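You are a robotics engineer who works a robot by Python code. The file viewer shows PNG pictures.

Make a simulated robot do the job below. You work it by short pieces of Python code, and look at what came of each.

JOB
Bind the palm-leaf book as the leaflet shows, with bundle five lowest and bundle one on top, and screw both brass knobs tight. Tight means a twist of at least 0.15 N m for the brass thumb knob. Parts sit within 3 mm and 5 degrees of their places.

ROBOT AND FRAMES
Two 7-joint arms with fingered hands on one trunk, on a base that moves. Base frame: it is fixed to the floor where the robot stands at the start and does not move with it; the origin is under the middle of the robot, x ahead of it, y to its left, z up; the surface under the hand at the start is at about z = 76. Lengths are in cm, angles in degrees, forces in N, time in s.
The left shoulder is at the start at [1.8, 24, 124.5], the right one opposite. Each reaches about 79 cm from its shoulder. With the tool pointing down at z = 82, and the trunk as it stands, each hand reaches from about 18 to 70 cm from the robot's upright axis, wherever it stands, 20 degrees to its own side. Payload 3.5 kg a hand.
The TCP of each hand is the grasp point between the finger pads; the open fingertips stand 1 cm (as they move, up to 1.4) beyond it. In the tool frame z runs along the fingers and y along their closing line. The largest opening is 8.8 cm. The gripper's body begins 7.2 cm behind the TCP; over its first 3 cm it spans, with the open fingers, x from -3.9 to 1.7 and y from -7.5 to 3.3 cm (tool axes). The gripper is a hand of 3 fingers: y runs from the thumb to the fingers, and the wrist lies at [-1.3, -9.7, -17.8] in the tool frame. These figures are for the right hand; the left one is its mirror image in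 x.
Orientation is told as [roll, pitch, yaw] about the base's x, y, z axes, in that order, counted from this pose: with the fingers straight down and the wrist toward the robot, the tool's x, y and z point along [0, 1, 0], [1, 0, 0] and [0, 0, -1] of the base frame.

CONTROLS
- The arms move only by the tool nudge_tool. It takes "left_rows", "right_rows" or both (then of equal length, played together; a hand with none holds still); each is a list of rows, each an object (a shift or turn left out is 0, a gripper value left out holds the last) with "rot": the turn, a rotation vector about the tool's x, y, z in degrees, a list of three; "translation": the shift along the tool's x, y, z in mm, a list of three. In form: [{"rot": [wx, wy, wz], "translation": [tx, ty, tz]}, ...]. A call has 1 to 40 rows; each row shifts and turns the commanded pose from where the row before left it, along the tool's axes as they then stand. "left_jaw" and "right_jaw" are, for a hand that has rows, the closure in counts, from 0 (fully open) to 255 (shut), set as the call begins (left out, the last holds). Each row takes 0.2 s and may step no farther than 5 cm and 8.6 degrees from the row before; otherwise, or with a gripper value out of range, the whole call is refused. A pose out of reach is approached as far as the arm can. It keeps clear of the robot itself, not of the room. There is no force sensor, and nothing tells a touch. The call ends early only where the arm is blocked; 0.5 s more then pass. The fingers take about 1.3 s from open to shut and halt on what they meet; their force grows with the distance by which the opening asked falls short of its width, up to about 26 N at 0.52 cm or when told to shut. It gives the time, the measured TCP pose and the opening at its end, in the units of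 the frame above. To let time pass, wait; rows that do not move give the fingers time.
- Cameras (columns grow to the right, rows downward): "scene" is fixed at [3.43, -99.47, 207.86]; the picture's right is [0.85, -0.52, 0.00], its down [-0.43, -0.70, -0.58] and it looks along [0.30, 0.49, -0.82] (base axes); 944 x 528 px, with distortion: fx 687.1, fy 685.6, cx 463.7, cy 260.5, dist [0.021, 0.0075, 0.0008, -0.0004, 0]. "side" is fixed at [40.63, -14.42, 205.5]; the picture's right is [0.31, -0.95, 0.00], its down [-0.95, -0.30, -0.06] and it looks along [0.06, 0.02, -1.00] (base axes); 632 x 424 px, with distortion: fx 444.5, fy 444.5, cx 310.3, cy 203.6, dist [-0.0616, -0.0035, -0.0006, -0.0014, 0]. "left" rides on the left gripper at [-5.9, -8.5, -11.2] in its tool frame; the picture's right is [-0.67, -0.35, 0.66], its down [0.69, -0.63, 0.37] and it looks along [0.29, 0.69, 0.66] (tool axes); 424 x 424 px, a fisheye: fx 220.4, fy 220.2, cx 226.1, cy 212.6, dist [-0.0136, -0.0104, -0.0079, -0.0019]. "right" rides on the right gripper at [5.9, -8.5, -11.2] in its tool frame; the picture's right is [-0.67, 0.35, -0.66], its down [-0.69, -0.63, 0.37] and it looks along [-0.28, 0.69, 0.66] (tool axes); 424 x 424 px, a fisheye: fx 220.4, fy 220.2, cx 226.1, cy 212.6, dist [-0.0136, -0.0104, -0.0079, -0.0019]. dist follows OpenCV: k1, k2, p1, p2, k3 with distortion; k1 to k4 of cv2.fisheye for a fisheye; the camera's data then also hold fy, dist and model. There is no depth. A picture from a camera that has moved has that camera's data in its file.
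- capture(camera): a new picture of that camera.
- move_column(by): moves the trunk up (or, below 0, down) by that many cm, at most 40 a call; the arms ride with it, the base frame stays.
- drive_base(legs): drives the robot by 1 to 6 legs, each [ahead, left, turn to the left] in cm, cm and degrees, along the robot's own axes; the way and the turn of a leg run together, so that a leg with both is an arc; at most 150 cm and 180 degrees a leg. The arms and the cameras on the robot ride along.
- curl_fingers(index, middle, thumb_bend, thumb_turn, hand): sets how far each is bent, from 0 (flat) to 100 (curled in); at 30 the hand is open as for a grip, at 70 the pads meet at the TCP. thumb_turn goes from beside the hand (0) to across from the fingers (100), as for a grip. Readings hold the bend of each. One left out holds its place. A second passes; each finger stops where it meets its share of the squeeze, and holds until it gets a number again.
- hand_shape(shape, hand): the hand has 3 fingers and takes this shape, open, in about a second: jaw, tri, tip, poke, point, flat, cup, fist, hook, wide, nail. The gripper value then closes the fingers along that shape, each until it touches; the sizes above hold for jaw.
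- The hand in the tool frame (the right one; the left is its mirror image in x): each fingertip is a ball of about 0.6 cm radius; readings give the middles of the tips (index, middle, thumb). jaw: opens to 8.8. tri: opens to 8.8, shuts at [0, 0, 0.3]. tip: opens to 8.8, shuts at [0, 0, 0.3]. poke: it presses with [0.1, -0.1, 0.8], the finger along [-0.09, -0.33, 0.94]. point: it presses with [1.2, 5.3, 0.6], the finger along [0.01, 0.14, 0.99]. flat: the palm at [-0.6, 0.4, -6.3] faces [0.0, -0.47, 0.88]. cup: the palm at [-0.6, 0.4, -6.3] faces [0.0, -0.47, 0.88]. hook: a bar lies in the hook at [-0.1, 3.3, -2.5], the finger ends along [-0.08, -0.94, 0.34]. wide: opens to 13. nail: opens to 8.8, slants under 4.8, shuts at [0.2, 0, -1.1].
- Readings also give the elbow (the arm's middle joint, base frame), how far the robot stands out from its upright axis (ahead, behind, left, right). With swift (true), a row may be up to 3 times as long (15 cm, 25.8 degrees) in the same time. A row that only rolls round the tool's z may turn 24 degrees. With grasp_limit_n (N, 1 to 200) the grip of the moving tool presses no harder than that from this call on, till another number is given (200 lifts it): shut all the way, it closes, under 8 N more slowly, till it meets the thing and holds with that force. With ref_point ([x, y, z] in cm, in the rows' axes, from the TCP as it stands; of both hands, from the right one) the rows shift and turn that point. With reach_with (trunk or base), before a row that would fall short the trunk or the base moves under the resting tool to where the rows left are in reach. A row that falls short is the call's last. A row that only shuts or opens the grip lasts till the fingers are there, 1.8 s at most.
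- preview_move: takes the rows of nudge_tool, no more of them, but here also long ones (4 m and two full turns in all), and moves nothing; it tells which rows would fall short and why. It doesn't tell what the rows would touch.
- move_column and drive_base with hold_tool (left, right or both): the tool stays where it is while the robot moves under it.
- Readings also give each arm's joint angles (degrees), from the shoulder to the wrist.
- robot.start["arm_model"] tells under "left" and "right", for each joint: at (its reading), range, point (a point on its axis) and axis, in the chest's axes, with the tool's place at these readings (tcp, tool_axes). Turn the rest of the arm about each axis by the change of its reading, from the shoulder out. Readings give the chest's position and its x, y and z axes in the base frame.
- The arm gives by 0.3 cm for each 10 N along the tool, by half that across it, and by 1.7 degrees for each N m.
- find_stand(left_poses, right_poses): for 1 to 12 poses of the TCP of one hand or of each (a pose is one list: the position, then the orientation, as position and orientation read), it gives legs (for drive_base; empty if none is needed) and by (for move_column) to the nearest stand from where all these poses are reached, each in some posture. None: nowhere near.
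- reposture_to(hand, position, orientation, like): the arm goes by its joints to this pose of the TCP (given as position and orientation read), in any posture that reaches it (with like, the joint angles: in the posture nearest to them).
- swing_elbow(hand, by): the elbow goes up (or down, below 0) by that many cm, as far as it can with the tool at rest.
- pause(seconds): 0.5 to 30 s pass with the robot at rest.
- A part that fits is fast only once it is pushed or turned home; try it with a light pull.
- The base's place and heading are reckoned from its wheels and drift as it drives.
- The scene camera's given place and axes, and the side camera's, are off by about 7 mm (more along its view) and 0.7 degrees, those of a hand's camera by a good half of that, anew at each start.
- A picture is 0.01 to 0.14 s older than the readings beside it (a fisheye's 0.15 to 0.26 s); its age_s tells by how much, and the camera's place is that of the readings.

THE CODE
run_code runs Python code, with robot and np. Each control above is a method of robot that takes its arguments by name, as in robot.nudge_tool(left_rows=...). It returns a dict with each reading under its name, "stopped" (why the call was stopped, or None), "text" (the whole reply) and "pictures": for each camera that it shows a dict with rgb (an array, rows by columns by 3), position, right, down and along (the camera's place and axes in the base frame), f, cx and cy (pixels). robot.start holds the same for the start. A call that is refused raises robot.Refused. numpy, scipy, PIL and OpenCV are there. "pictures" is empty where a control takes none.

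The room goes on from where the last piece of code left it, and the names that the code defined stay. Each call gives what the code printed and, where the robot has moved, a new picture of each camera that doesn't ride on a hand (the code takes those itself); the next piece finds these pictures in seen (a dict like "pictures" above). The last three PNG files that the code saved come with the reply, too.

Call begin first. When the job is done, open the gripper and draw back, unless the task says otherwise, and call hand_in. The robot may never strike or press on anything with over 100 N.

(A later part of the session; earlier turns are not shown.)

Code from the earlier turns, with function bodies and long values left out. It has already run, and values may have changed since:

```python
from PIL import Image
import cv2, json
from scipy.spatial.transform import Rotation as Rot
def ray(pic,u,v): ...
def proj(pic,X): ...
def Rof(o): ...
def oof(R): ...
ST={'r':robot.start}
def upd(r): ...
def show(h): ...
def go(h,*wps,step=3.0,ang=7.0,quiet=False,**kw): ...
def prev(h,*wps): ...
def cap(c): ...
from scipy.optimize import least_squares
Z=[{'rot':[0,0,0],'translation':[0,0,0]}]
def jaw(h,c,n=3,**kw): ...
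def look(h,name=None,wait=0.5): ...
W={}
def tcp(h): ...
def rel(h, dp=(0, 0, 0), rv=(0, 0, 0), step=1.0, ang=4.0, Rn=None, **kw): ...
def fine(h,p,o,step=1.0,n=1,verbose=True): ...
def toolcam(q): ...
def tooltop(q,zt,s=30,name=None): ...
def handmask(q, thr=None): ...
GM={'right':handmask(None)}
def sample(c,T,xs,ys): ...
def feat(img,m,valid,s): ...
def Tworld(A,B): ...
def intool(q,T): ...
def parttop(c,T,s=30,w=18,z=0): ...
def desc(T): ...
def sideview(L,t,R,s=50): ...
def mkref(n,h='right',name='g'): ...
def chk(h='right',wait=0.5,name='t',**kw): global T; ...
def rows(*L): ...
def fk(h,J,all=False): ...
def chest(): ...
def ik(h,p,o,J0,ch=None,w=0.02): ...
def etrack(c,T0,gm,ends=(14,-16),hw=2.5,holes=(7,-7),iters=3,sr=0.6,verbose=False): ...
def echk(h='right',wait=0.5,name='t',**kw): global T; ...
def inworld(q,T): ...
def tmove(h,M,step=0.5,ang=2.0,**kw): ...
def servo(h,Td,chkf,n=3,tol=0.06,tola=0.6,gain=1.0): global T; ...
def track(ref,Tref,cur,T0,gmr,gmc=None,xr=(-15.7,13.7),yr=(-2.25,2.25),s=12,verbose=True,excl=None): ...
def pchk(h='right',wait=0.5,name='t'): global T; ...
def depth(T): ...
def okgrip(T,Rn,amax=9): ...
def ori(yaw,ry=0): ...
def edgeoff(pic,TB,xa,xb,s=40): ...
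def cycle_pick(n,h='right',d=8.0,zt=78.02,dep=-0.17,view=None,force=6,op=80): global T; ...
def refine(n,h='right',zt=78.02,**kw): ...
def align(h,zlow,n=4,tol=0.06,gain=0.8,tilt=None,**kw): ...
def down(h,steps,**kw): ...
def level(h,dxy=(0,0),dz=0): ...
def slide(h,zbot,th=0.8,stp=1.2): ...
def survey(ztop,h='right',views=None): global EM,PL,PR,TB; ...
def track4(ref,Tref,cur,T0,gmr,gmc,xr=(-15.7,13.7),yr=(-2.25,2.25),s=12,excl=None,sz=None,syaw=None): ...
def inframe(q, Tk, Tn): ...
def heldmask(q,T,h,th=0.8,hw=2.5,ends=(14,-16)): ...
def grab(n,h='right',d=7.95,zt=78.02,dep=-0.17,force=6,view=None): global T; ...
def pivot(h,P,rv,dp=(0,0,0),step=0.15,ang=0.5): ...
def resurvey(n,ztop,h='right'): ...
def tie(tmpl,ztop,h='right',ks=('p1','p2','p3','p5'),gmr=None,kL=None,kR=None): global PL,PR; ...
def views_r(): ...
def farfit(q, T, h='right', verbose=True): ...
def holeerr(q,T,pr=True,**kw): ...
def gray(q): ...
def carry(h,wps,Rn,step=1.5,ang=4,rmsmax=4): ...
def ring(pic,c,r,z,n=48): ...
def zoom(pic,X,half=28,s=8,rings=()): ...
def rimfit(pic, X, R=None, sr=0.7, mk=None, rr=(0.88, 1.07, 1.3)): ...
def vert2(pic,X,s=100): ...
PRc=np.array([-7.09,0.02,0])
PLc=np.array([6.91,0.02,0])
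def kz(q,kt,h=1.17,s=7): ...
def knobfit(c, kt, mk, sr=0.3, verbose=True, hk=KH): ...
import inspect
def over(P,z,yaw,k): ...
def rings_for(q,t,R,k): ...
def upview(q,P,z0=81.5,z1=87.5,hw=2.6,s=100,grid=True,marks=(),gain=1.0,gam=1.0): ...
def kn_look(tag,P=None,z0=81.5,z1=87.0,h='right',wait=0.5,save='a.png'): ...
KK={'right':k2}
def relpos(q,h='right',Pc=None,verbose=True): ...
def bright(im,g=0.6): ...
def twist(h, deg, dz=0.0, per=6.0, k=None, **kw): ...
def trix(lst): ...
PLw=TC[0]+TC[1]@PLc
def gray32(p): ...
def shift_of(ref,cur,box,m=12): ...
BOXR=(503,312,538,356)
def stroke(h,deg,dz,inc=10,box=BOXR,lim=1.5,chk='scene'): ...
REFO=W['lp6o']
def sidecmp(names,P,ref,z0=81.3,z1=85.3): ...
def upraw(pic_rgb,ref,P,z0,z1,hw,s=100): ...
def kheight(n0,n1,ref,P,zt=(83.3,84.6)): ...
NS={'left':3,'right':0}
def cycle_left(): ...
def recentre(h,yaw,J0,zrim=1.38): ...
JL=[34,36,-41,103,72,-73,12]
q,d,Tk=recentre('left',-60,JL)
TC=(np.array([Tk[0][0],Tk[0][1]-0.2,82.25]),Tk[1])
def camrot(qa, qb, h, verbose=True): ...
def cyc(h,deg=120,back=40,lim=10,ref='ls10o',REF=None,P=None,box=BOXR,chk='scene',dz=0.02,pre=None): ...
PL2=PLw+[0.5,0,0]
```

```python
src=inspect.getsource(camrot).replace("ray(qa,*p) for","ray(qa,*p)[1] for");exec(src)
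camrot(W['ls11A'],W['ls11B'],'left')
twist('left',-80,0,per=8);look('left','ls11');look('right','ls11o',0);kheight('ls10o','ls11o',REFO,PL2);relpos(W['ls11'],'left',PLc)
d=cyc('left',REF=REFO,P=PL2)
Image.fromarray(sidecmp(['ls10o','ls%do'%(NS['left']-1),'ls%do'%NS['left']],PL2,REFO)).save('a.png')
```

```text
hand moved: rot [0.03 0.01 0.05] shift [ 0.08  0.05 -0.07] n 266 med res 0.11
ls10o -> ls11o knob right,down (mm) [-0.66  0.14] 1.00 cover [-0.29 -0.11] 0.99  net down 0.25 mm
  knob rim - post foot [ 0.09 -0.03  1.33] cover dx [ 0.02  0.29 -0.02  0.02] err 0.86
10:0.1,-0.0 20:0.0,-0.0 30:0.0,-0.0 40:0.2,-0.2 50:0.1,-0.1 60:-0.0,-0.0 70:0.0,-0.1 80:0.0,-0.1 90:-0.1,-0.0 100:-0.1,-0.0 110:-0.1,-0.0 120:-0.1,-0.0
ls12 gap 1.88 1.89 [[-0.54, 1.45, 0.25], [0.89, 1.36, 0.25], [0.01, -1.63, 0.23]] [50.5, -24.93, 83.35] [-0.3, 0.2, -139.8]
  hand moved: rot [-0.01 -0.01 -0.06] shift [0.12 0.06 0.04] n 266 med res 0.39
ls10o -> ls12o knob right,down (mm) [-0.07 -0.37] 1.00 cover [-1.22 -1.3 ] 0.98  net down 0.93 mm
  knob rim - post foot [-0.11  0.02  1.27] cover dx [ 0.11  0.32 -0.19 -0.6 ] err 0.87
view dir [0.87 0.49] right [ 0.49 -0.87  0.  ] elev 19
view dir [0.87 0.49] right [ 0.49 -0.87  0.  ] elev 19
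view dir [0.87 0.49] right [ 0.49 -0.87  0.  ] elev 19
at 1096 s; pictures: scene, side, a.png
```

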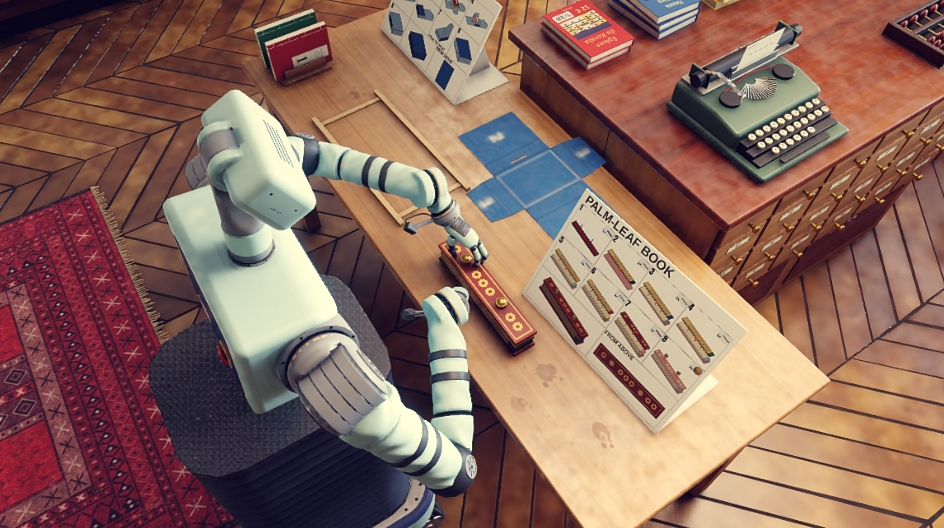

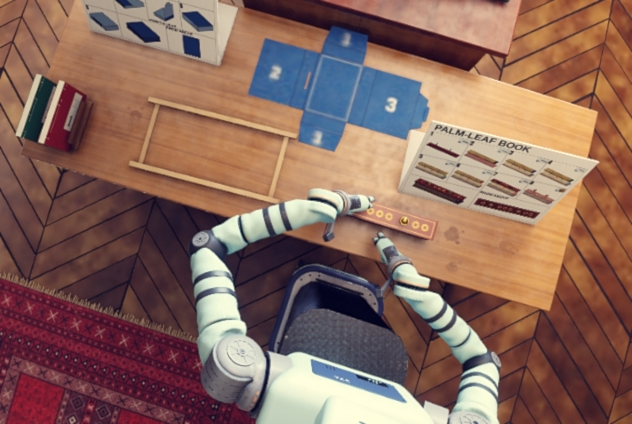

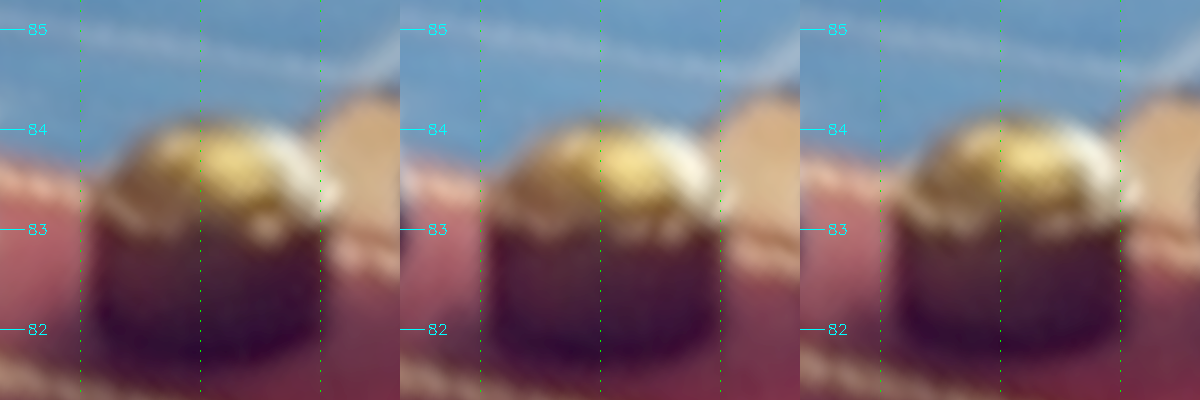

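```python
for i in range(3):
    d=cyc('left',REF=REFO,P=PL2)
    if d<120: break
show('left')
Image.fromarray(sidecmp(['ls10o','ls%do'%(NS['left']-1),'ls%do'%NS['left']],PL2,REFO)).save('a.png')
n='ls%d'%NS['left']
Image.fromarray(bright(np.hstack([kz(W[m],KK['left'],s=6) for m in ['ls11A',n+'A',n+'B']]),0.8)).save('b.png')
```

```text
10:-0.0,0.0 20:-0.0,0.0 30:-0.0,0.0 40:-0.0,0.0 50:-0.1,0.1 60:-0.1,0.1 70:-0.1,0.1 80:-0.2,0.1 90:-0.1,0.1 100:-0.1,0.1 110:-0.1,0.1 120:-0.1,0.1
ls13 gap 1.54 1.52 [[-0.61, 1.46, 0.4], [1.02, 1.39, 0.33], [-0.07, -1.53, 0.28]] [50.74, -25.0, 83.27] [-0.1, 0.0, -139.5]
  hand moved: rot [ 0.03  0.   -0.14] shift [ 0.02 -0.   -0.04] n 272 med res 0.13
ls10o -> ls13o knob right,down (mm) [0.12 0.02] 1.00 cover [-0.65 -0.61] 0.99  net down 0.63 mm
  knob rim - post foot [-0.07 -0.03  1.37] cover dx [ 0.04  0.3  -0.19 -0.54] err 0.88
10:-0.0,0.0 20:-0.2,0.1 30:-0.4,0.2 40:-0.2,0.1 50:-0.2,0.2 60:-0.6,0.1 70:-0.5,0.3 80:-0.3,0.2 90:-0.3,0.2 100:-0.2,0.1 110:-0.0,-0.0 120:-0.2,0.1
ls14 gap 1.9 1.73 [[-0.58, 1.27, 0.31], [1.01, 1.44, 0.35], [-0.09, -1.61, 0.2]] [50.65, -24.95, 83.47] [0.0, 0.0, -139.6]
  hand moved: rot [-0.02 -0.08 -0.13] shift [0.14 0.14 0.34] n 253 med res 0.32
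ls10o -> ls14o knob right,down (mm) [ 0.43 -0.64] 1.00 cover [ 0.41 -1.29] 0.98  net down 0.65 mm
  knob rim - post foot [-0.22  0.    1.35] cover dx [ 0.1   0.29 -0.11 -1.09] err 0.86
BOOK MOVES 0.969028651714325
10:-0.0,0.0 20:0.0,-0.0 30:0.0,-0.0 40:-0.2,-0.1 50:0.9,-1.3
ls15 gap 1.91 1.64 [[-0.47, 0.89, 0.18], [0.85, 1.59, 0.38], [-0.01, -1.12, 0.1]] [50.66, -25.12, 83.37] [0.0, -0.3, -69.3]
  hand moved: rot [ 0.1   0.   -0.03] shift [ 0.06  0.09 -0.08] n 289 med res 0.15
ls10o -> ls15o knob right,down (mm) [ 0.19 -1.31] 1.00 cover [-0.37 -2.3 ] 0.97  net down 0.99 mm
  knob rim - post foot [-0.4  -0.13  1.28] cover dx [ 0.24  0.41 -0.21 -1.84] err 0.89
left t 1149.1 [50.67, -25.13, 83.33] [0.1, 0.0, -59.8] gap 4.18 J [44.6, 44.2, -55.5, 103.0, 72.5, -60.1, 16.8] elb [30.19, 7.33, 103.72]
view dir [0.87 0.49] right [ 0.49 -0.87  0.  ] elev 19
view dir [0.87 0.49] right [ 0.49 -0.87  0.  ] elev 19
view dir [0.87 0.49] right [ 0.49 -0.87  0.  ] elev 19
at 1149 s; pictures: scene, side, a.png, b.png
```

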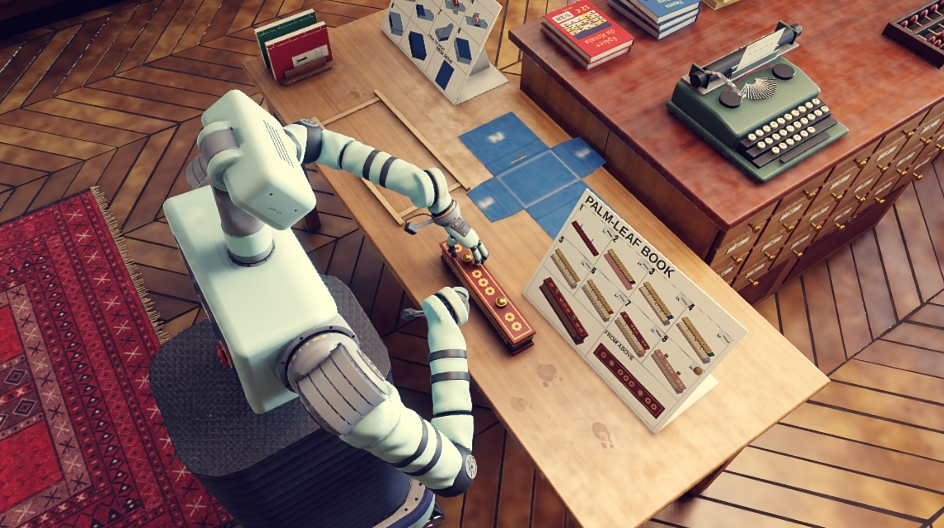

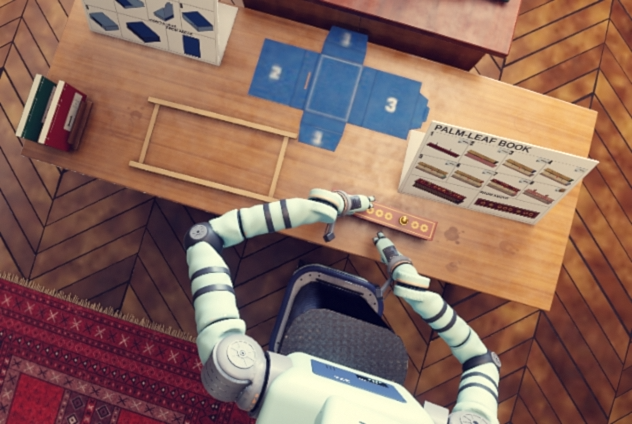

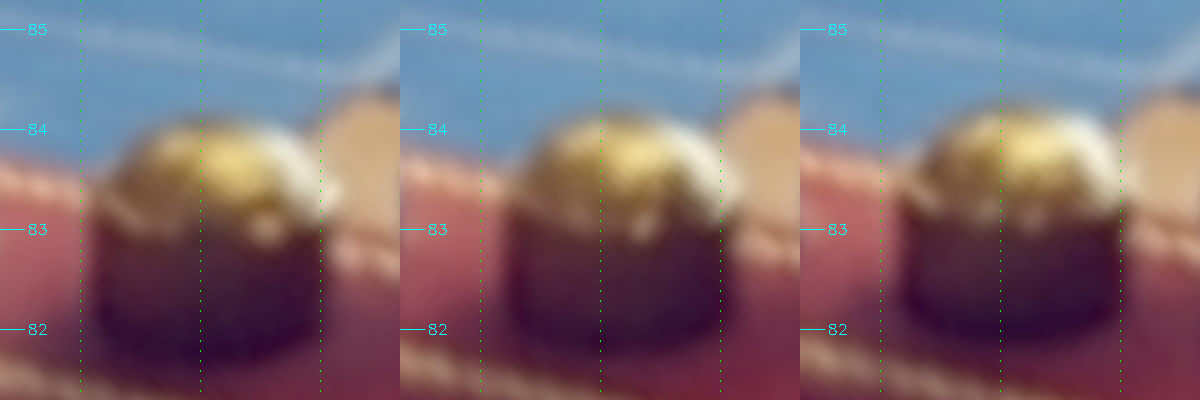

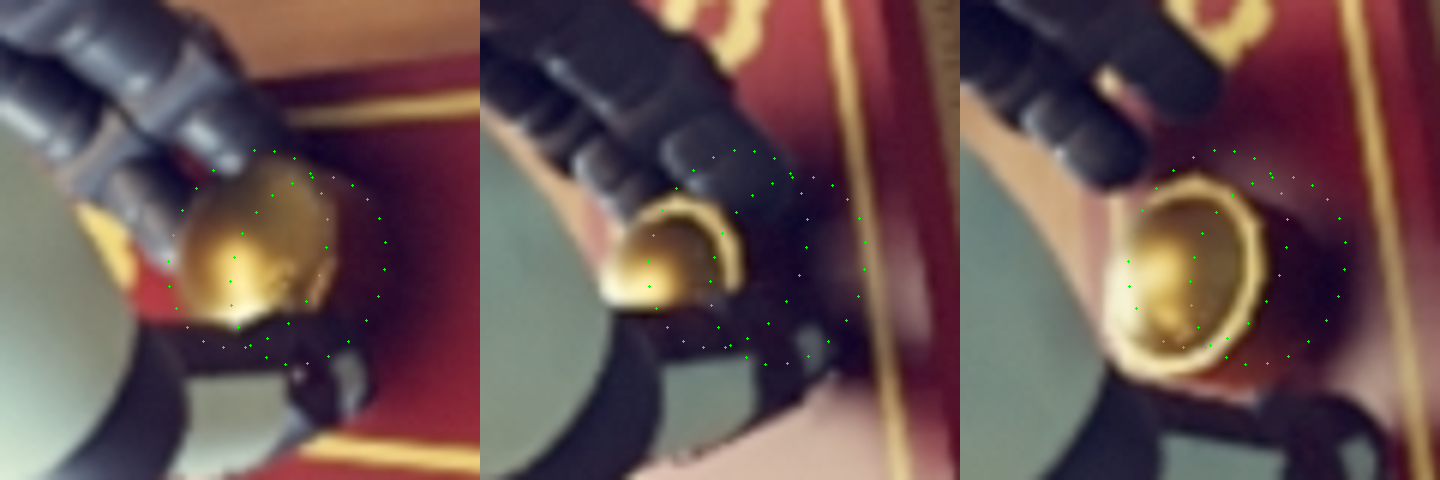

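```python
q=look('left');d,Tk=relpos(q,'left',PLc)
TC=(np.array([Tk[0][0],Tk[0][1]-0.2,82.25]),Tk[1]);print(TC[0],oof(TC[1]))
q,d,Tk=recentre('left',-65,JL,zrim=1.25)
Rl=Rof((0,0,-65))
if np.linalg.norm(d[:2])>0.08:
    rel('left',(-d[0],-d[1],0),step=0.1,Rn=Rl);q=look('left');d,Tk=relpos(q,'left',PLc)
W['la0']=q
jaw('left',175,n=2);jaw('left',255,n=5,grasp_limit_n=15)
q=look('left','la1');d,Tk=relpos(q,'left',PLc);look('right','la1o',0)
Image.fromarray(bright(np.hstack([kz(W[m],KK['left'],s=6) for m in ['la0','la1']]+[cv2.resize(upview(W['la1o'],Tk[0]+Tk[1]@PLc,81,86,hw=2.5,grid=False),(480,480))]),0.8)).save('a.png')
```

```text
knob rim - post foot [-0.4  -0.13  1.29] cover dx [ 0.26  0.41 -0.22 -1.81] err 0.89
[ 51.   -32.    82.25] [ 0.    0.   -1.17]
  knob rim - post foot [-0.39 -0.16  1.27] cover dx [-0.01  0.23 -0.2  -0.01] err 0.84
left t 1151.9 [51.11, -24.97, 87.53] [-0.2, -0.1, -65.0] gap 4.18 J [41.2, 40.2, -41.9, 104.7, 82.4, -75.7, 10.5] elb [29.8, 6.56, 101.81]
  knob rim - post foot [-0.03  0.    5.4 ] cover dx [0.07 0.1  0.03 0.05] err 0.86
  knob rim - post foot [-0.08  0.1   3.26] cover dx [-0.04  0.39 -0.14  0.04] err 0.87
  knob rim - post foot [-0.04 -0.    1.29] cover dx [-0.03  0.32 -0.1  -0.  ] err 0.86
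jaw 175 gap 2.85 [[-0.53, 2.0, 0.36], [0.88, 1.97, 0.3], [0.02, -2.15, 0.17]] [57.0, 58.0, 56.0, 100.0]
jaw 255 gap 1.71 [[-0.61, 1.37, 0.39], [0.84, 1.32, 0.31], [-0.01, -1.62, 0.29]] [62.0, 63.0, 61.0, 100.0]
  knob rim - post foot [-0.01 -0.04  1.31] cover dx [-0.03  0.32 -0.12  0.01] err 0.95
view dir [0.87 0.49] right [ 0.49 -0.87  0.  ] elev 19
at 1159 s; pictures: scene, side, a.png
```

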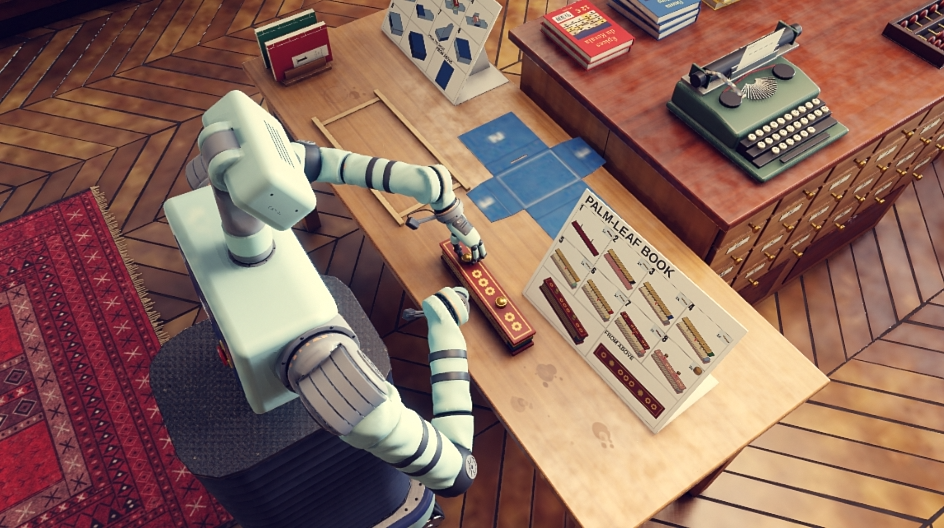

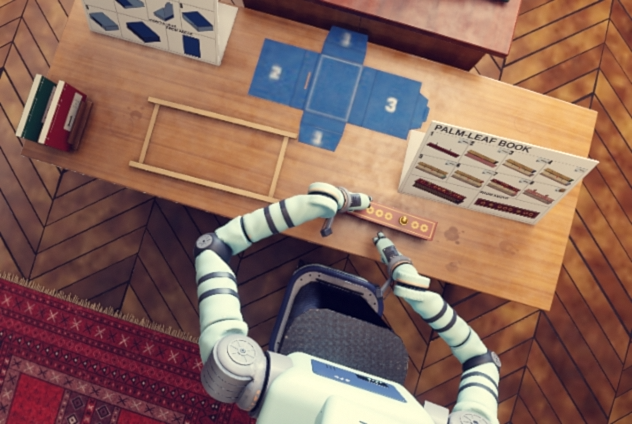

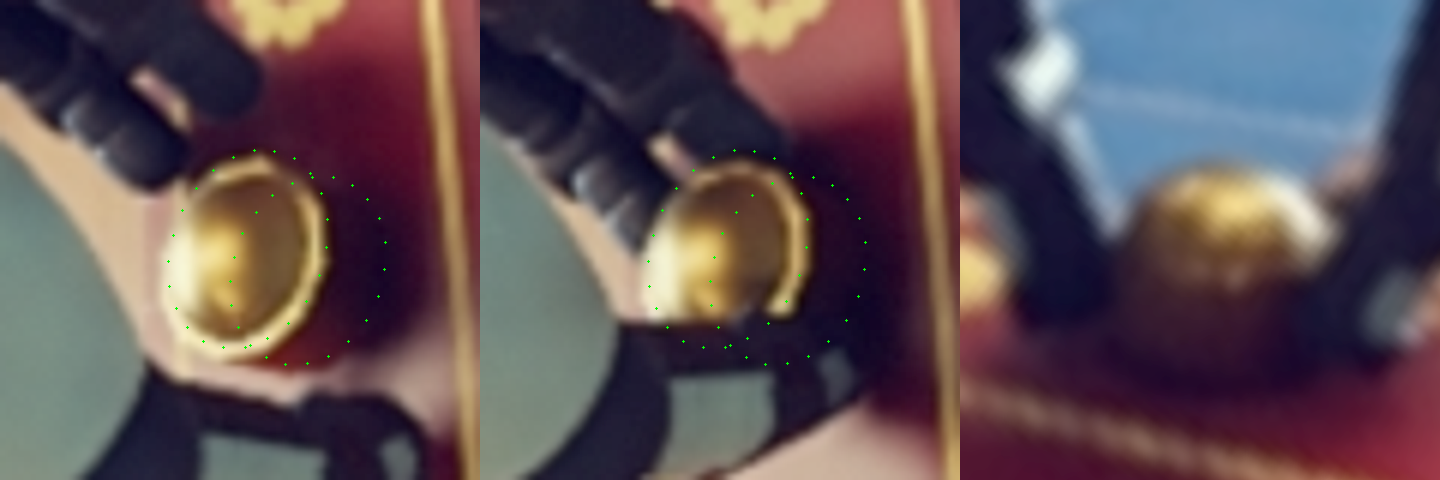

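```python
z0=d[2];tot=0;names=['la1']
for i,dz in enumerate((0.3,0.3,0.25)):
    rel('left',(0,0,-dz),step=0.1,Rn=Rl);tot+=dz
    n='la%d'%(2+i);names.append(n);q=look('left',n);d,Tk=relpos(q,'left',PLc)
    print('cmd',tot,'went %.2f'%(z0-d[2]),'force ~%.0f N'%((tot-(z0-d[2]))*33),ST['r']['left_fingertips'],ST['r']['left_position'],ST['r']['left_orientation'])
look('right','la4o',0)
Image.fromarray(bright(np.hstack([kz(W[m],KK['left'],s=6) for m in ['la1','la4']]+[cv2.resize(upview(W['la4o'],Tk[0]+Tk[1]@PLc,81,86,hw=2.5,grid=False),(480,480))]),0.8)).save('a.png')
```

```text
knob rim - post foot [ 0.02 -0.02  1.18] cover dx [ 0.04  0.29 -0.19  0.13] err 0.95
cmd 0.3 went 0.13 force ~6 N [[-0.46, 1.44, 0.41], [0.91, 1.26, 0.33], [0.0, -1.6, 0.19]] [51.18, -24.88, 83.33] [-0.1, -0.1, -64.8]
  knob rim - post foot [ 0.05 -0.06  1.13] cover dx [ 0.08  0.32 -0.16  0.07] err 0.96
cmd 0.6 went 0.18 force ~14 N [[-0.51, 1.38, 0.23], [0.91, 1.26, 0.33], [0.0, -1.6, 0.19]] [51.19, -24.92, 83.29] [0.0, -0.2, -64.8]
  knob rim - post foot [ 0.05 -0.1   1.11] cover dx [ 0.08  0.32 -0.17  0.08] err 0.95
cmd 0.85 went 0.20 force ~21 N [[-0.54, 1.29, 0.23], [0.95, 1.21, 0.22], [0.0, -1.6, 0.19]] [51.05, -25.02, 83.02] [-0.1, -0.2, -64.9]
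view dir [0.87 0.49] right [ 0.49 -0.87  0.  ] elev 19
at 1163 s; pictures: scene, side, a.png
```

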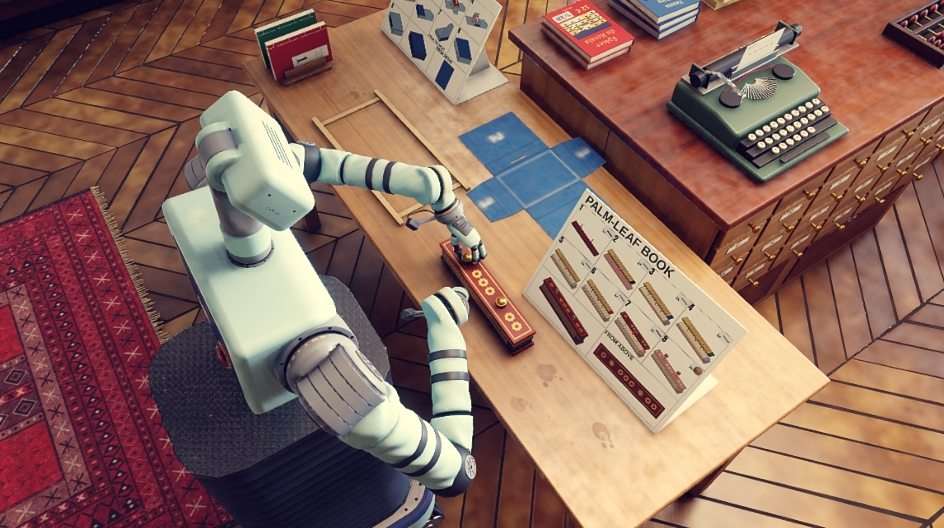

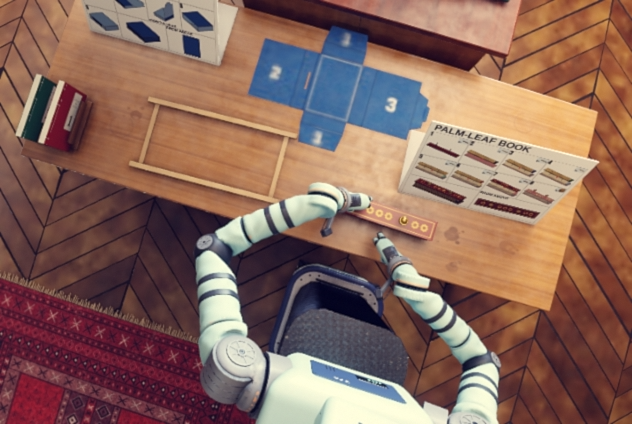

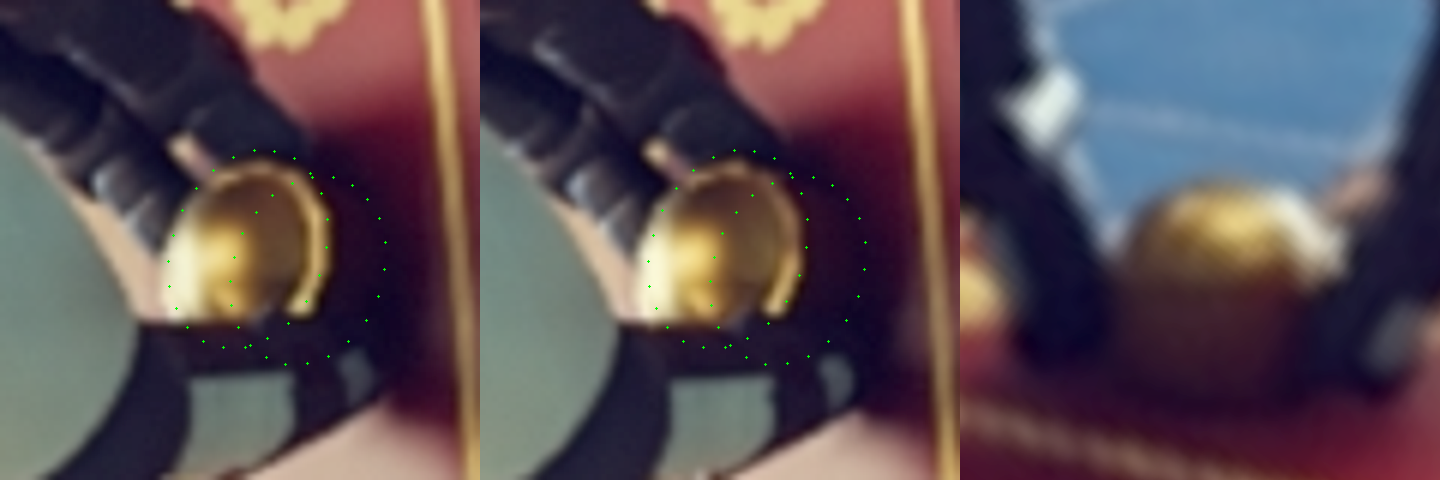

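```python
PRw=TC[0]+TC[1]@PRc
KK['right']=np.array([-0.17,0.0,-0.1])
wr=[((41.8,-36,88.5),(0,0,42)),((46,-39.5,89),(0,0,55)),over(PRw,87.5,65,KK['right'])]
prev('right',*wr);go('right',*wr,step=2.0,ang=5)
jaw('right',135)
q=look('right');d,Tk=relpos(q,'right',PRc);print(ik('right',*over(PRw,87.5,65,KK['right']),[26,14,-22,99,67,-94,2]))
d,Tk=relpos(look('left'),'left',PLc)
Image.fromarray(np.hstack([np.asarray(Image.fromarray(p['rgb']).resize((640,640))) for p in (q,cap('left'))])).save('c.png')
```

```text
every row is in reach
right fingertips at the last pose, as now bent (base frame): [[51.0, -37.3, 87.2], [52.2, -37.9, 87.2], [50.1, -40.4, 87.2]]
right t 1166.5 [50.93, -39.04, 87.41] [0.2, 0.0, 65.0] gap 1.94 J [39.4, 31.8, -37.3, 102.2, 80.4, -83.0, 9.8] elb [28.83, -68.99, 99.17]
jaw 135 gap 4.06 [[0.52, 2.7, 0.32], [-0.9, 2.65, 0.29], [0.01, -2.69, 0.27]] [51.0, 51.0, 52.0, 100.0]
  knob rim - post foot [ 0.04 -0.01  5.38] cover dx [ 0.04  0.07 -0.17  0.2 ] err 1.05
(array([  31.,   17.,  -21.,  102.,   76., -101.,    6.]), 0.0, array([ 25., -63.,  95.]))
  knob rim - post foot [ 0.06 -0.11  1.09] cover dx [-0.03  0.22 -0.15  0.09] err 0.92
at 1169 s; pictures: scene, side, c.png
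```

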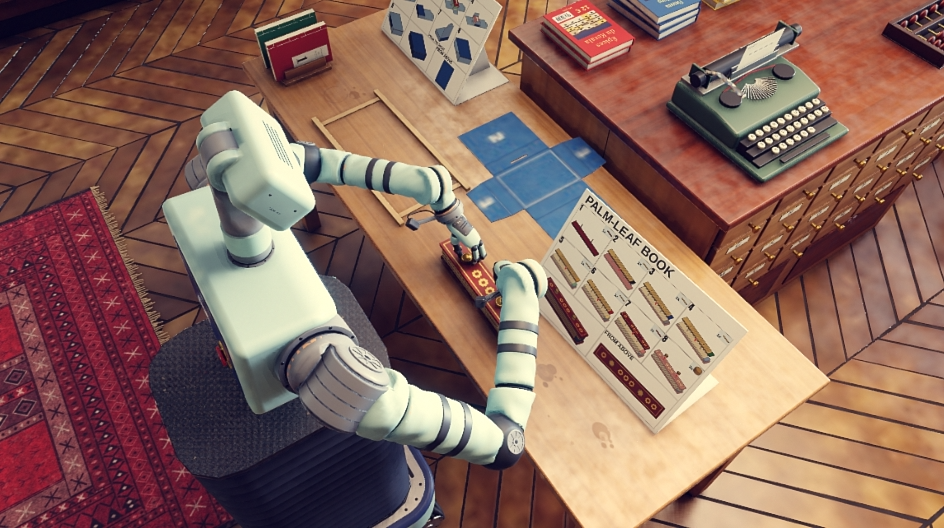

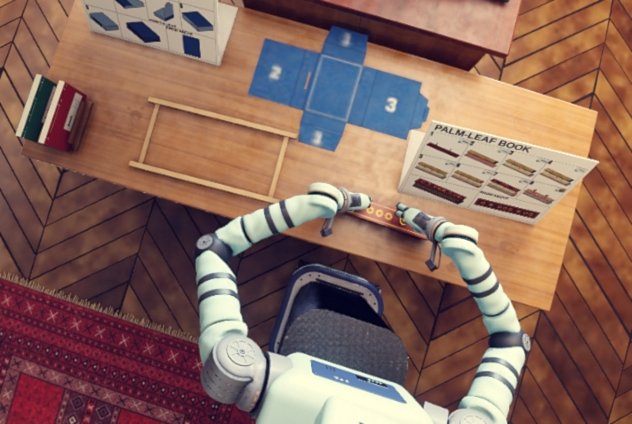

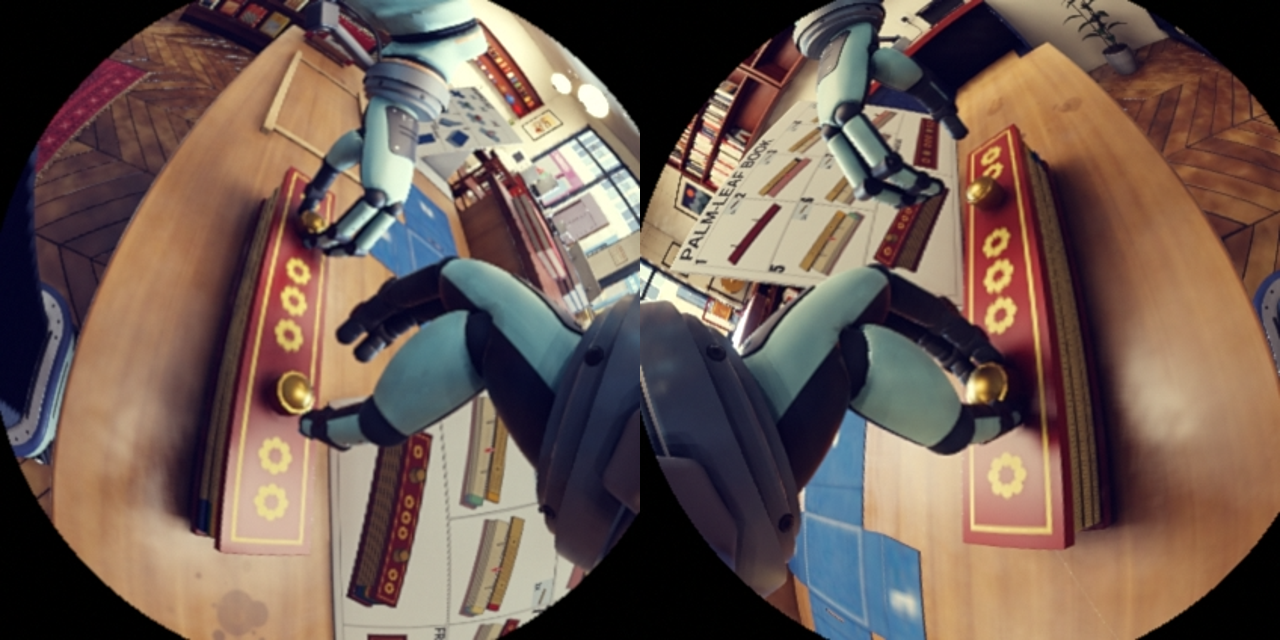

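```python
Rr=Rof((0,0,65))
rel('right',np.array([0,0,3.0])-d*0-np.array([0.04,-0.01,5.38]),step=0.7,Rn=Rr)
q=look('right');d,Tk=relpos(q,'right',PRc)
P=Tk[0]+Tk[1]@PRc;X,sc=rimfit(q,P+[0,0,1.55],sr=0.4,mk=None);print('rim-post',X-P,sc)
rel('right',np.array([0,0,1.5])-d,step=0.5,Rn=Rr)
q=look('right','rs0');d,Tk=relpos(q,'right',PRc);ql=look('left','rs0o',0)
P=Tk[0]+Tk[1]@PRc;X,sc=rimfit(q,P+[0,0,1.55],sr=0.4,mk=None);print('rim-post',X-P,sc)
dl,Tl=relpos(ql,'left',PLc);PRl=Tl[0]+Tl[1]@PRc;REFL=ql
u,v=proj(ql,Tl[0]+Tl[1]@np.array([1.2,0,0]));BOXL=(int(u-14),int(v-20),int(u+14),int(v+20));print(BOXL)
im=np.asarray(ql['rgb']).copy();cv2.rectangle(im,BOXL[:2],BOXL[2:],(0,255,0),1)
Image.fromarray(bright(np.hstack([kz(q,KK['right'],s=6),cv2.resize(im,(480,480)),cv2.resize(upview(ql,PRl,81,86,hw=2.5,grid=False),(480,480))]),0.8)).save('a.png')
```

```text
knob rim - post foot [-0.02  0.11  2.94] cover dx [ 0.    0.01 -0.03  0.2 ] err 1.05
rim-post [0.02 0.1  1.55] 0.38838732
  knob rim - post foot [-0.02 -0.02  1.55] cover dx [ 0.1   0.14 -0.05  0.18] err 1.05
rim-post [0.11 0.04 1.55] 0.40676606
  knob rim - post foot [ 0.03 -0.1   1.14] cover dx [-0.01  0.2  -0.2   0.08] err 1.06
(223, 174, 251, 214)
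view dir [ 0.42 -0.91] right [-0.91 -0.42  0.  ] elev 27
at 1172 s; pictures: scene, side, a.png
```

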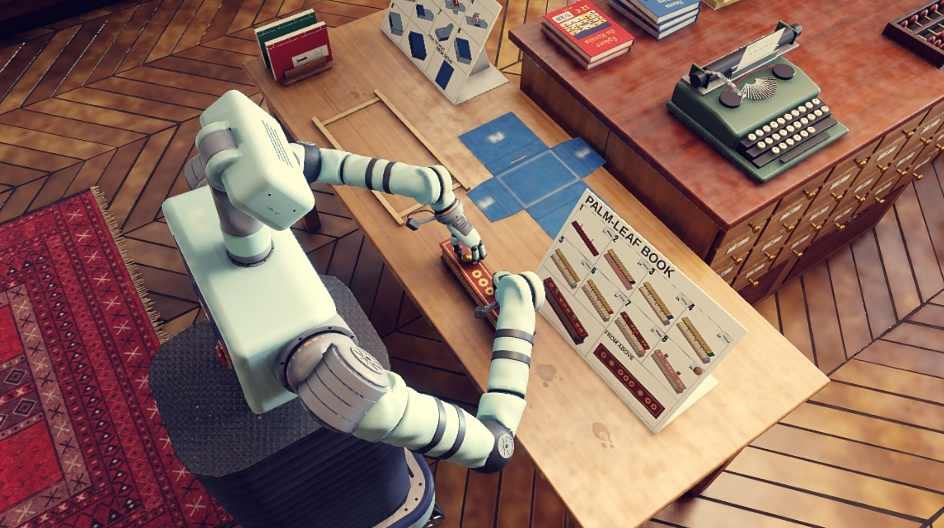

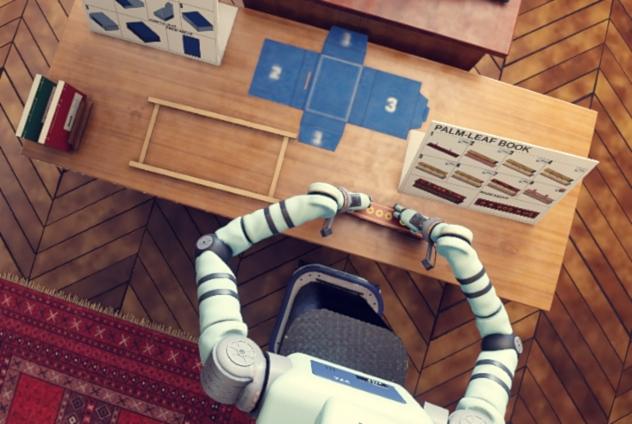

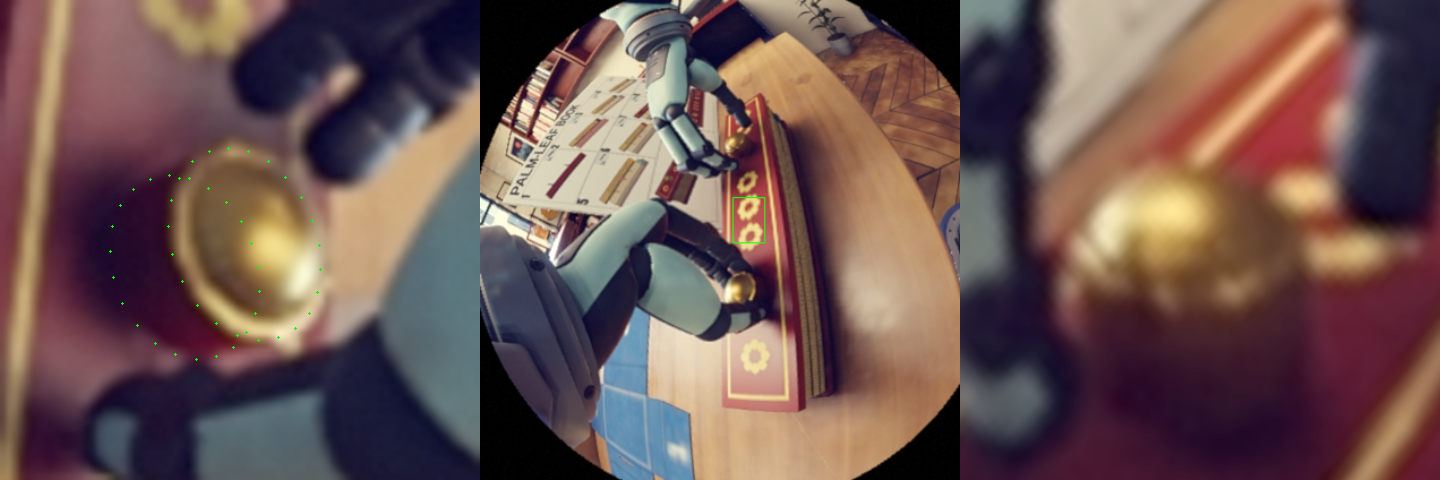

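```python
def kheight(n0,n1,ref,P):
    A=upraw(W[n0]['rgb'],ref,P,80,86,4)[...,1].copy();B=upraw(W[n1]['rgb'],ref,P,80,86,4)[...,1].copy()
    y=lambda z:int((86-z)*100)
    sk,m1=shift_of(A,B,(400-90,y(84.3),400+70,y(82.9)),m=60)
    u,v=proj(ref,(np.array(P)+TC[1]@np.array([5.7 if P[1]<-32 else -5.7,0,0])))
    sc,m2=shift_of(gray32(W[n0]),gray32(W[n1]),(int(u-12),int(v-12),int(u+12),int(v+22)))
    print('  ',n0,'->',n1,'knob right,down (mm)',(sk/10).round(2),'%.2f'%m1,'flowers px',sc.round(2),'%.2f'%m2)
for i in range(3):
    d=cyc('right',back=75,ref='rs0o',REF=REFL,P=PRl,box=BOXL,chk='left',dz=0.02)
    if d<120: break
show('right');show('left')
n='rs%d'%NS['right']
Image.fromarray(sidecmp(['rs0o','rs1o',n+'o'],PRl,REFL)).save('a.png')
Image.fromarray(bright(np.hstack([kz(W[m],KK['right'],s=6) for m in ['rs1A',n+'A',n]]),0.8)).save('b.png')
```

```text
10:-0.0,0.0 20:-0.0,-0.0 30:-0.1,-0.0 40:0.7,-0.6 50:0.7,-0.6 60:0.7,-0.6 70:0.7,-0.6 80:0.7,-0.7 90:0.7,-0.7 100:0.7,-0.6 110:0.0,0.1 120:0.0,0.1
rs1 gap 1.97 1.89 [[0.47, 1.51, 0.3], [-0.92, 1.42, 0.32], [-0.2, -1.61, 0.18]] [50.79, -38.95, 83.86] [0.0, -0.4, 19.9]
  hand moved: rot [-0.07 -0.01 -0.05] shift [ 0.   -0.05 -0.  ] n 259 med res 0.16
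   rs0o -> rs1o knob right,down (mm) [-0.43  0.48] 0.98 flowers px [-0.21  0.36] 0.98
  knob rim - post foot [-0.09  0.02  1.45] cover dx [ 0.01 -0.02 -0.04  0.22] err 1.04
10:-0.0,0.0 20:0.1,-0.0 30:0.1,-0.0 40:0.1,-0.0 50:0.1,-0.1 60:0.0,-0.1 70:0.0,-0.1 80:0.0,-0.1 90:0.0,-0.1 100:0.0,-0.1 110:0.0,-0.1 120:-0.0,-0.2
rs2 gap 1.79 1.68 [[0.67, 1.34, 0.36], [-0.93, 1.55, 0.38], [0.12, -1.51, 0.21]] [50.93, -38.72, 83.62] [0.1, -0.1, 19.7]
  hand moved: rot [-0.14  0.02  0.07] shift [ 0.01 -0.07 -0.02] n 274 med res 0.18
   rs0o -> rs2o knob right,down (mm) [0.13 0.82] 0.95 flowers px [ 0.15 -0.06] 1.00
  knob rim - post foot [-0.02  0.    1.58] cover dx [-0.    0.14 -0.02  0.34] err 1.03
10:0.0,0.1 20:0.0,0.1 30:0.0,0.1 40:0.0,0.1 50:0.0,0.1 60:0.0,0.1 70:0.0,0.1 80:0.1,0.1 90:0.0,0.1 100:0.0,0.1 110:0.0,0.1 120:0.0,0.1
rs3 gap 1.92 1.95 [[0.52, 1.52, 0.3], [-0.83, 1.44, 0.35], [0.04, -1.62, 0.26]] [50.95, -39.0, 83.64] [-0.1, -0.2, 20.1]
  hand moved: rot [0.02 0.   0.02] shift [ 0.05  0.01 -0.  ] n 294 med res 0.24
   rs0o -> rs3o knob right,down (mm) [0.01 1.33] 0.96 flowers px [0.09 0.14] 1.00
  knob rim - post foot [-0.05  0.08  1.54] cover dx [ 0.08 -0.18 -0.08  0.29] err 1.03
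right t 1234.2 [50.91, -39.0, 83.65] [-0.1, -0.3, 65.0] gap 4.01 J [40.1, 34.3, -44.8, 98.4, 77.1, -71.4, 5.6] elb [28.9, -69.45, 99.87]
left t 1234.2 [51.04, -25.2, 83.03] [-0.2, -0.7, -64.9] gap 1.69 J [37.8, 37.2, -43.2, 99.1, 78.0, -69.6, 3.6] elb [28.17, 5.26, 99.76]
view dir [ 0.42 -0.91] right [-0.91 -0.42  0.  ] elev 27
view dir [ 0.42 -0.91] right [-0.91 -0.42  0.  ] elev 27
view dir [ 0.42 -0.91] right [-0.91 -0.42  0.  ] elev 27
at 1234 s; pictures: scene, side, a.png, b.png
```

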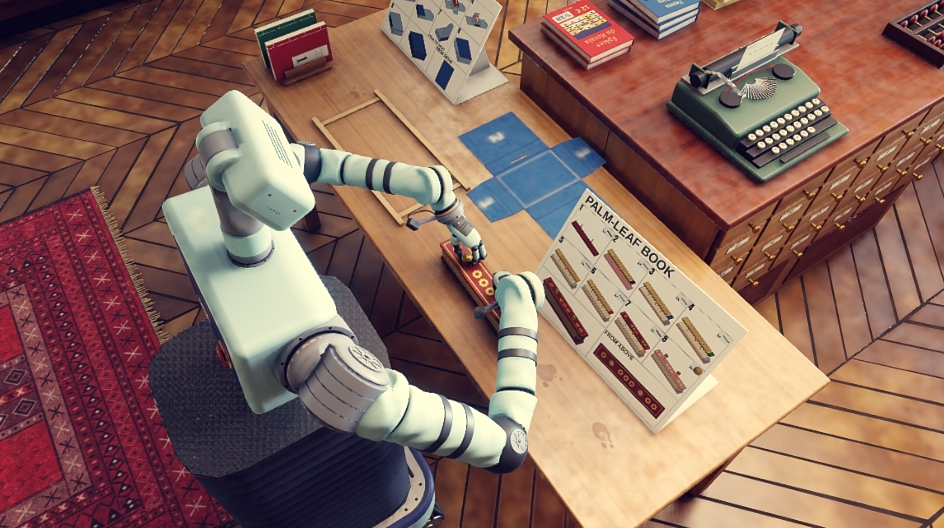

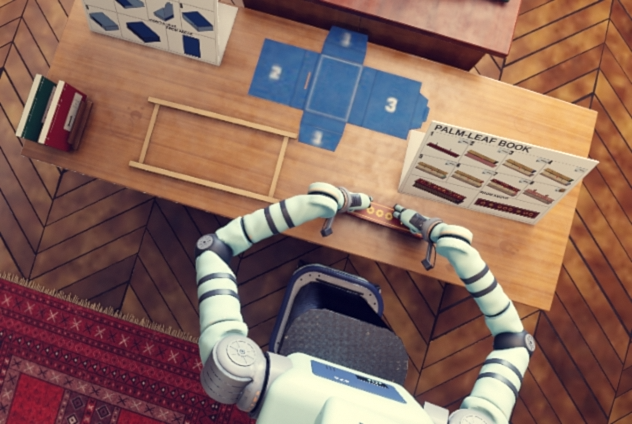

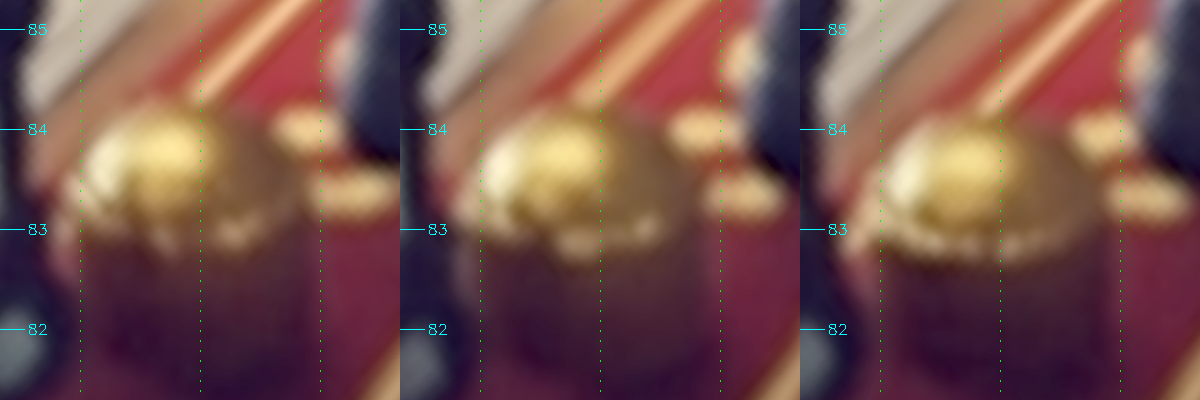

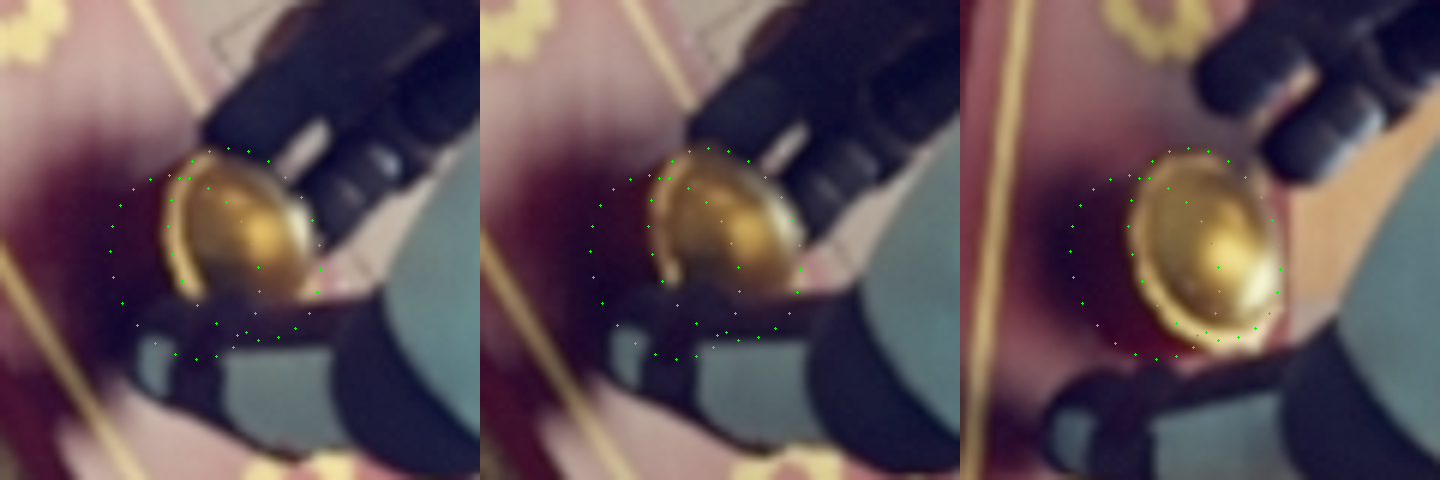

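```python
rel('right',(0.02,-0.03,-0.1),step=0.1,Rn=Rr)
for i in range(4):
    d=cyc('right',back=75,ref='rs0o',REF=REFL,P=PRl,box=BOXL,chk='left',dz=0.035)
    if d<120: break
show('right');show('left')
n='rs%d'%NS['right']
Image.fromarray(sidecmp(['rs0o','rs%do'%(NS['right']-1),n+'o'],PRl,REFL)).save('a.png')
Image.fromarray(bright(np.hstack([kz(W[m],KK['right'],s=6) for m in ['rs3A',n+'A',n]]),0.8)).save('b.png')
```

```text
10:-0.0,0.0 20:-0.0,0.0 30:-0.0,0.0 40:-0.0,0.0 50:-0.0,-0.0 60:-0.0,-0.0 70:-0.0,-0.0 80:-0.0,-0.1 90:-0.0,-0.1 100:-0.0,-0.1 110:0.6,-0.9 120:0.7,-0.9
rs4 gap 2.06 1.9 [[0.47, 1.32, 0.27], [-0.92, 1.4, 0.32], [0.03, -1.64, 0.18]] [50.92, -38.83, 83.55] [0.0, -0.2, 19.8]
  hand moved: rot [-0.28 -0.05  0.07] shift [ 0.07 -0.12  0.  ] n 278 med res 0.31
   rs0o -> rs4o knob right,down (mm) [0.69 1.78] 0.95 flowers px [ 0.78 -0.75] 0.98
  knob rim - post foot [0.04 0.06 1.46] cover dx [ 0.06 -0.08 -0.06  0.36] err 1.03
10:0.0,-0.0 20:-0.0,-0.1 30:-0.0,-0.1 40:-0.0,-0.1 50:-0.0,-0.1 60:-0.0,-0.0 70:-0.0,-0.1 80:-0.0,-0.1 90:-0.0,-0.0 100:0.0,-0.0 110:0.0,-0.0 120:0.1,-0.0
rs5 gap 1.95 1.85 [[0.47, 1.48, 0.31], [-0.92, 1.3, 0.31], [0.07, -1.6, 0.28]] [50.82, -38.91, 83.46] [0.0, -0.4, 20.1]
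  hand moved: rot [-0.01  0.01 -0.03] shift [0.02 0.03 0.01] n 264 med res 0.21
   rs0o -> rs5o knob right,down (mm) [0.5  1.67] 0.94 flowers px [ 0.25 -0.35] 0.98
  knob rim - post foot [-0.01  0.07  1.5 ] cover dx [-0.04 -0.23  0.06  0.26] err 1.03
10:-0.0,0.0 20:-0.2,0.2 30:-0.2,0.2 40:-0.2,0.2 50:-0.2,0.2 60:-0.2,0.2 70:-0.2,0.2 80:-0.2,0.1 90:-0.2,0.1 100:-0.2,0.1 110:-0.2,0.1 120:-0.2,0.1
rs6 gap 1.68 1.79 [[0.5, 1.41, 0.19], [-0.88, 1.49, 0.27], [-0.03, -1.57, 0.17]] [50.86, -38.78, 83.51] [0.3, -0.3, 19.9]
  hand moved: rot [-0.07 -0.19 -0.11] shift [ 0.11 -0.05  0.01] n 282 med res 0.71
   rs0o -> rs6o knob right,down (mm) [1.24 1.51] 0.95 flowers px [ 0.7  -1.33] 0.98
  knob rim - post foot [-0.06  0.06  1.4 ] cover dx [-0.08 -0.16 -0.04  0.49] err 1.01
10:0.0,-0.0 20:0.1,0.1 30:0.4,0.2 40:0.4,0.2 50:0.4,0.3 60:0.4,0.3 70:0.4,0.3 80:0.4,0.3 90:0.4,0.3 100:0.4,0.3 110:0.4,0.3 120:0.4,0.2
rs7 gap 2.09 1.86 [[0.37, 1.5, 0.29], [-1.0, 1.34, 0.29], [0.02, -1.59, 0.2]] [50.91, -39.06, 83.59] [0.1, -0.1, 19.8]
  hand moved: rot [-0.01  0.02  0.05] shift [-0.01  0.02  0.01] n 289 med res 0.19
   rs0o -> rs7o knob right,down (mm) [-0.69  2.26] 0.96 flowers px [-0.05 -0.03] 1.00
  knob rim - post foot [0.   0.12 1.42] cover dx [-0.07 -0.09 -0.03  0.44] err 1.02
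right t 1316.9 [50.86, -39.07, 83.48] [0.1, -0.1, 65.1] gap 4.06 J [47.0, 40.1, -55.6, 98.3, 78.5, -61.3, 7.7] elb [30.64, -71.25, 103.4]
left t 1316.9 [51.18, -25.14, 83.1] [-0.3, -0.6, -65.1] gap 1.64 J [37.7, 37.1, -43.2, 99.0, 78.2, -69.5, 3.3] elb [28.35, 5.55, 99.92]
view dir [ 0.42 -0.91] right [-0.91 -0.42  0.  ] elev 27
view dir [ 0.42 -0.91] right [-0.91 -0.42  0.  ] elev 27
view dir [ 0.42 -0.91] right [-0.91 -0.42  0.  ] elev 27
at 1317 s; pictures: scene, side, a.png, b.png
```

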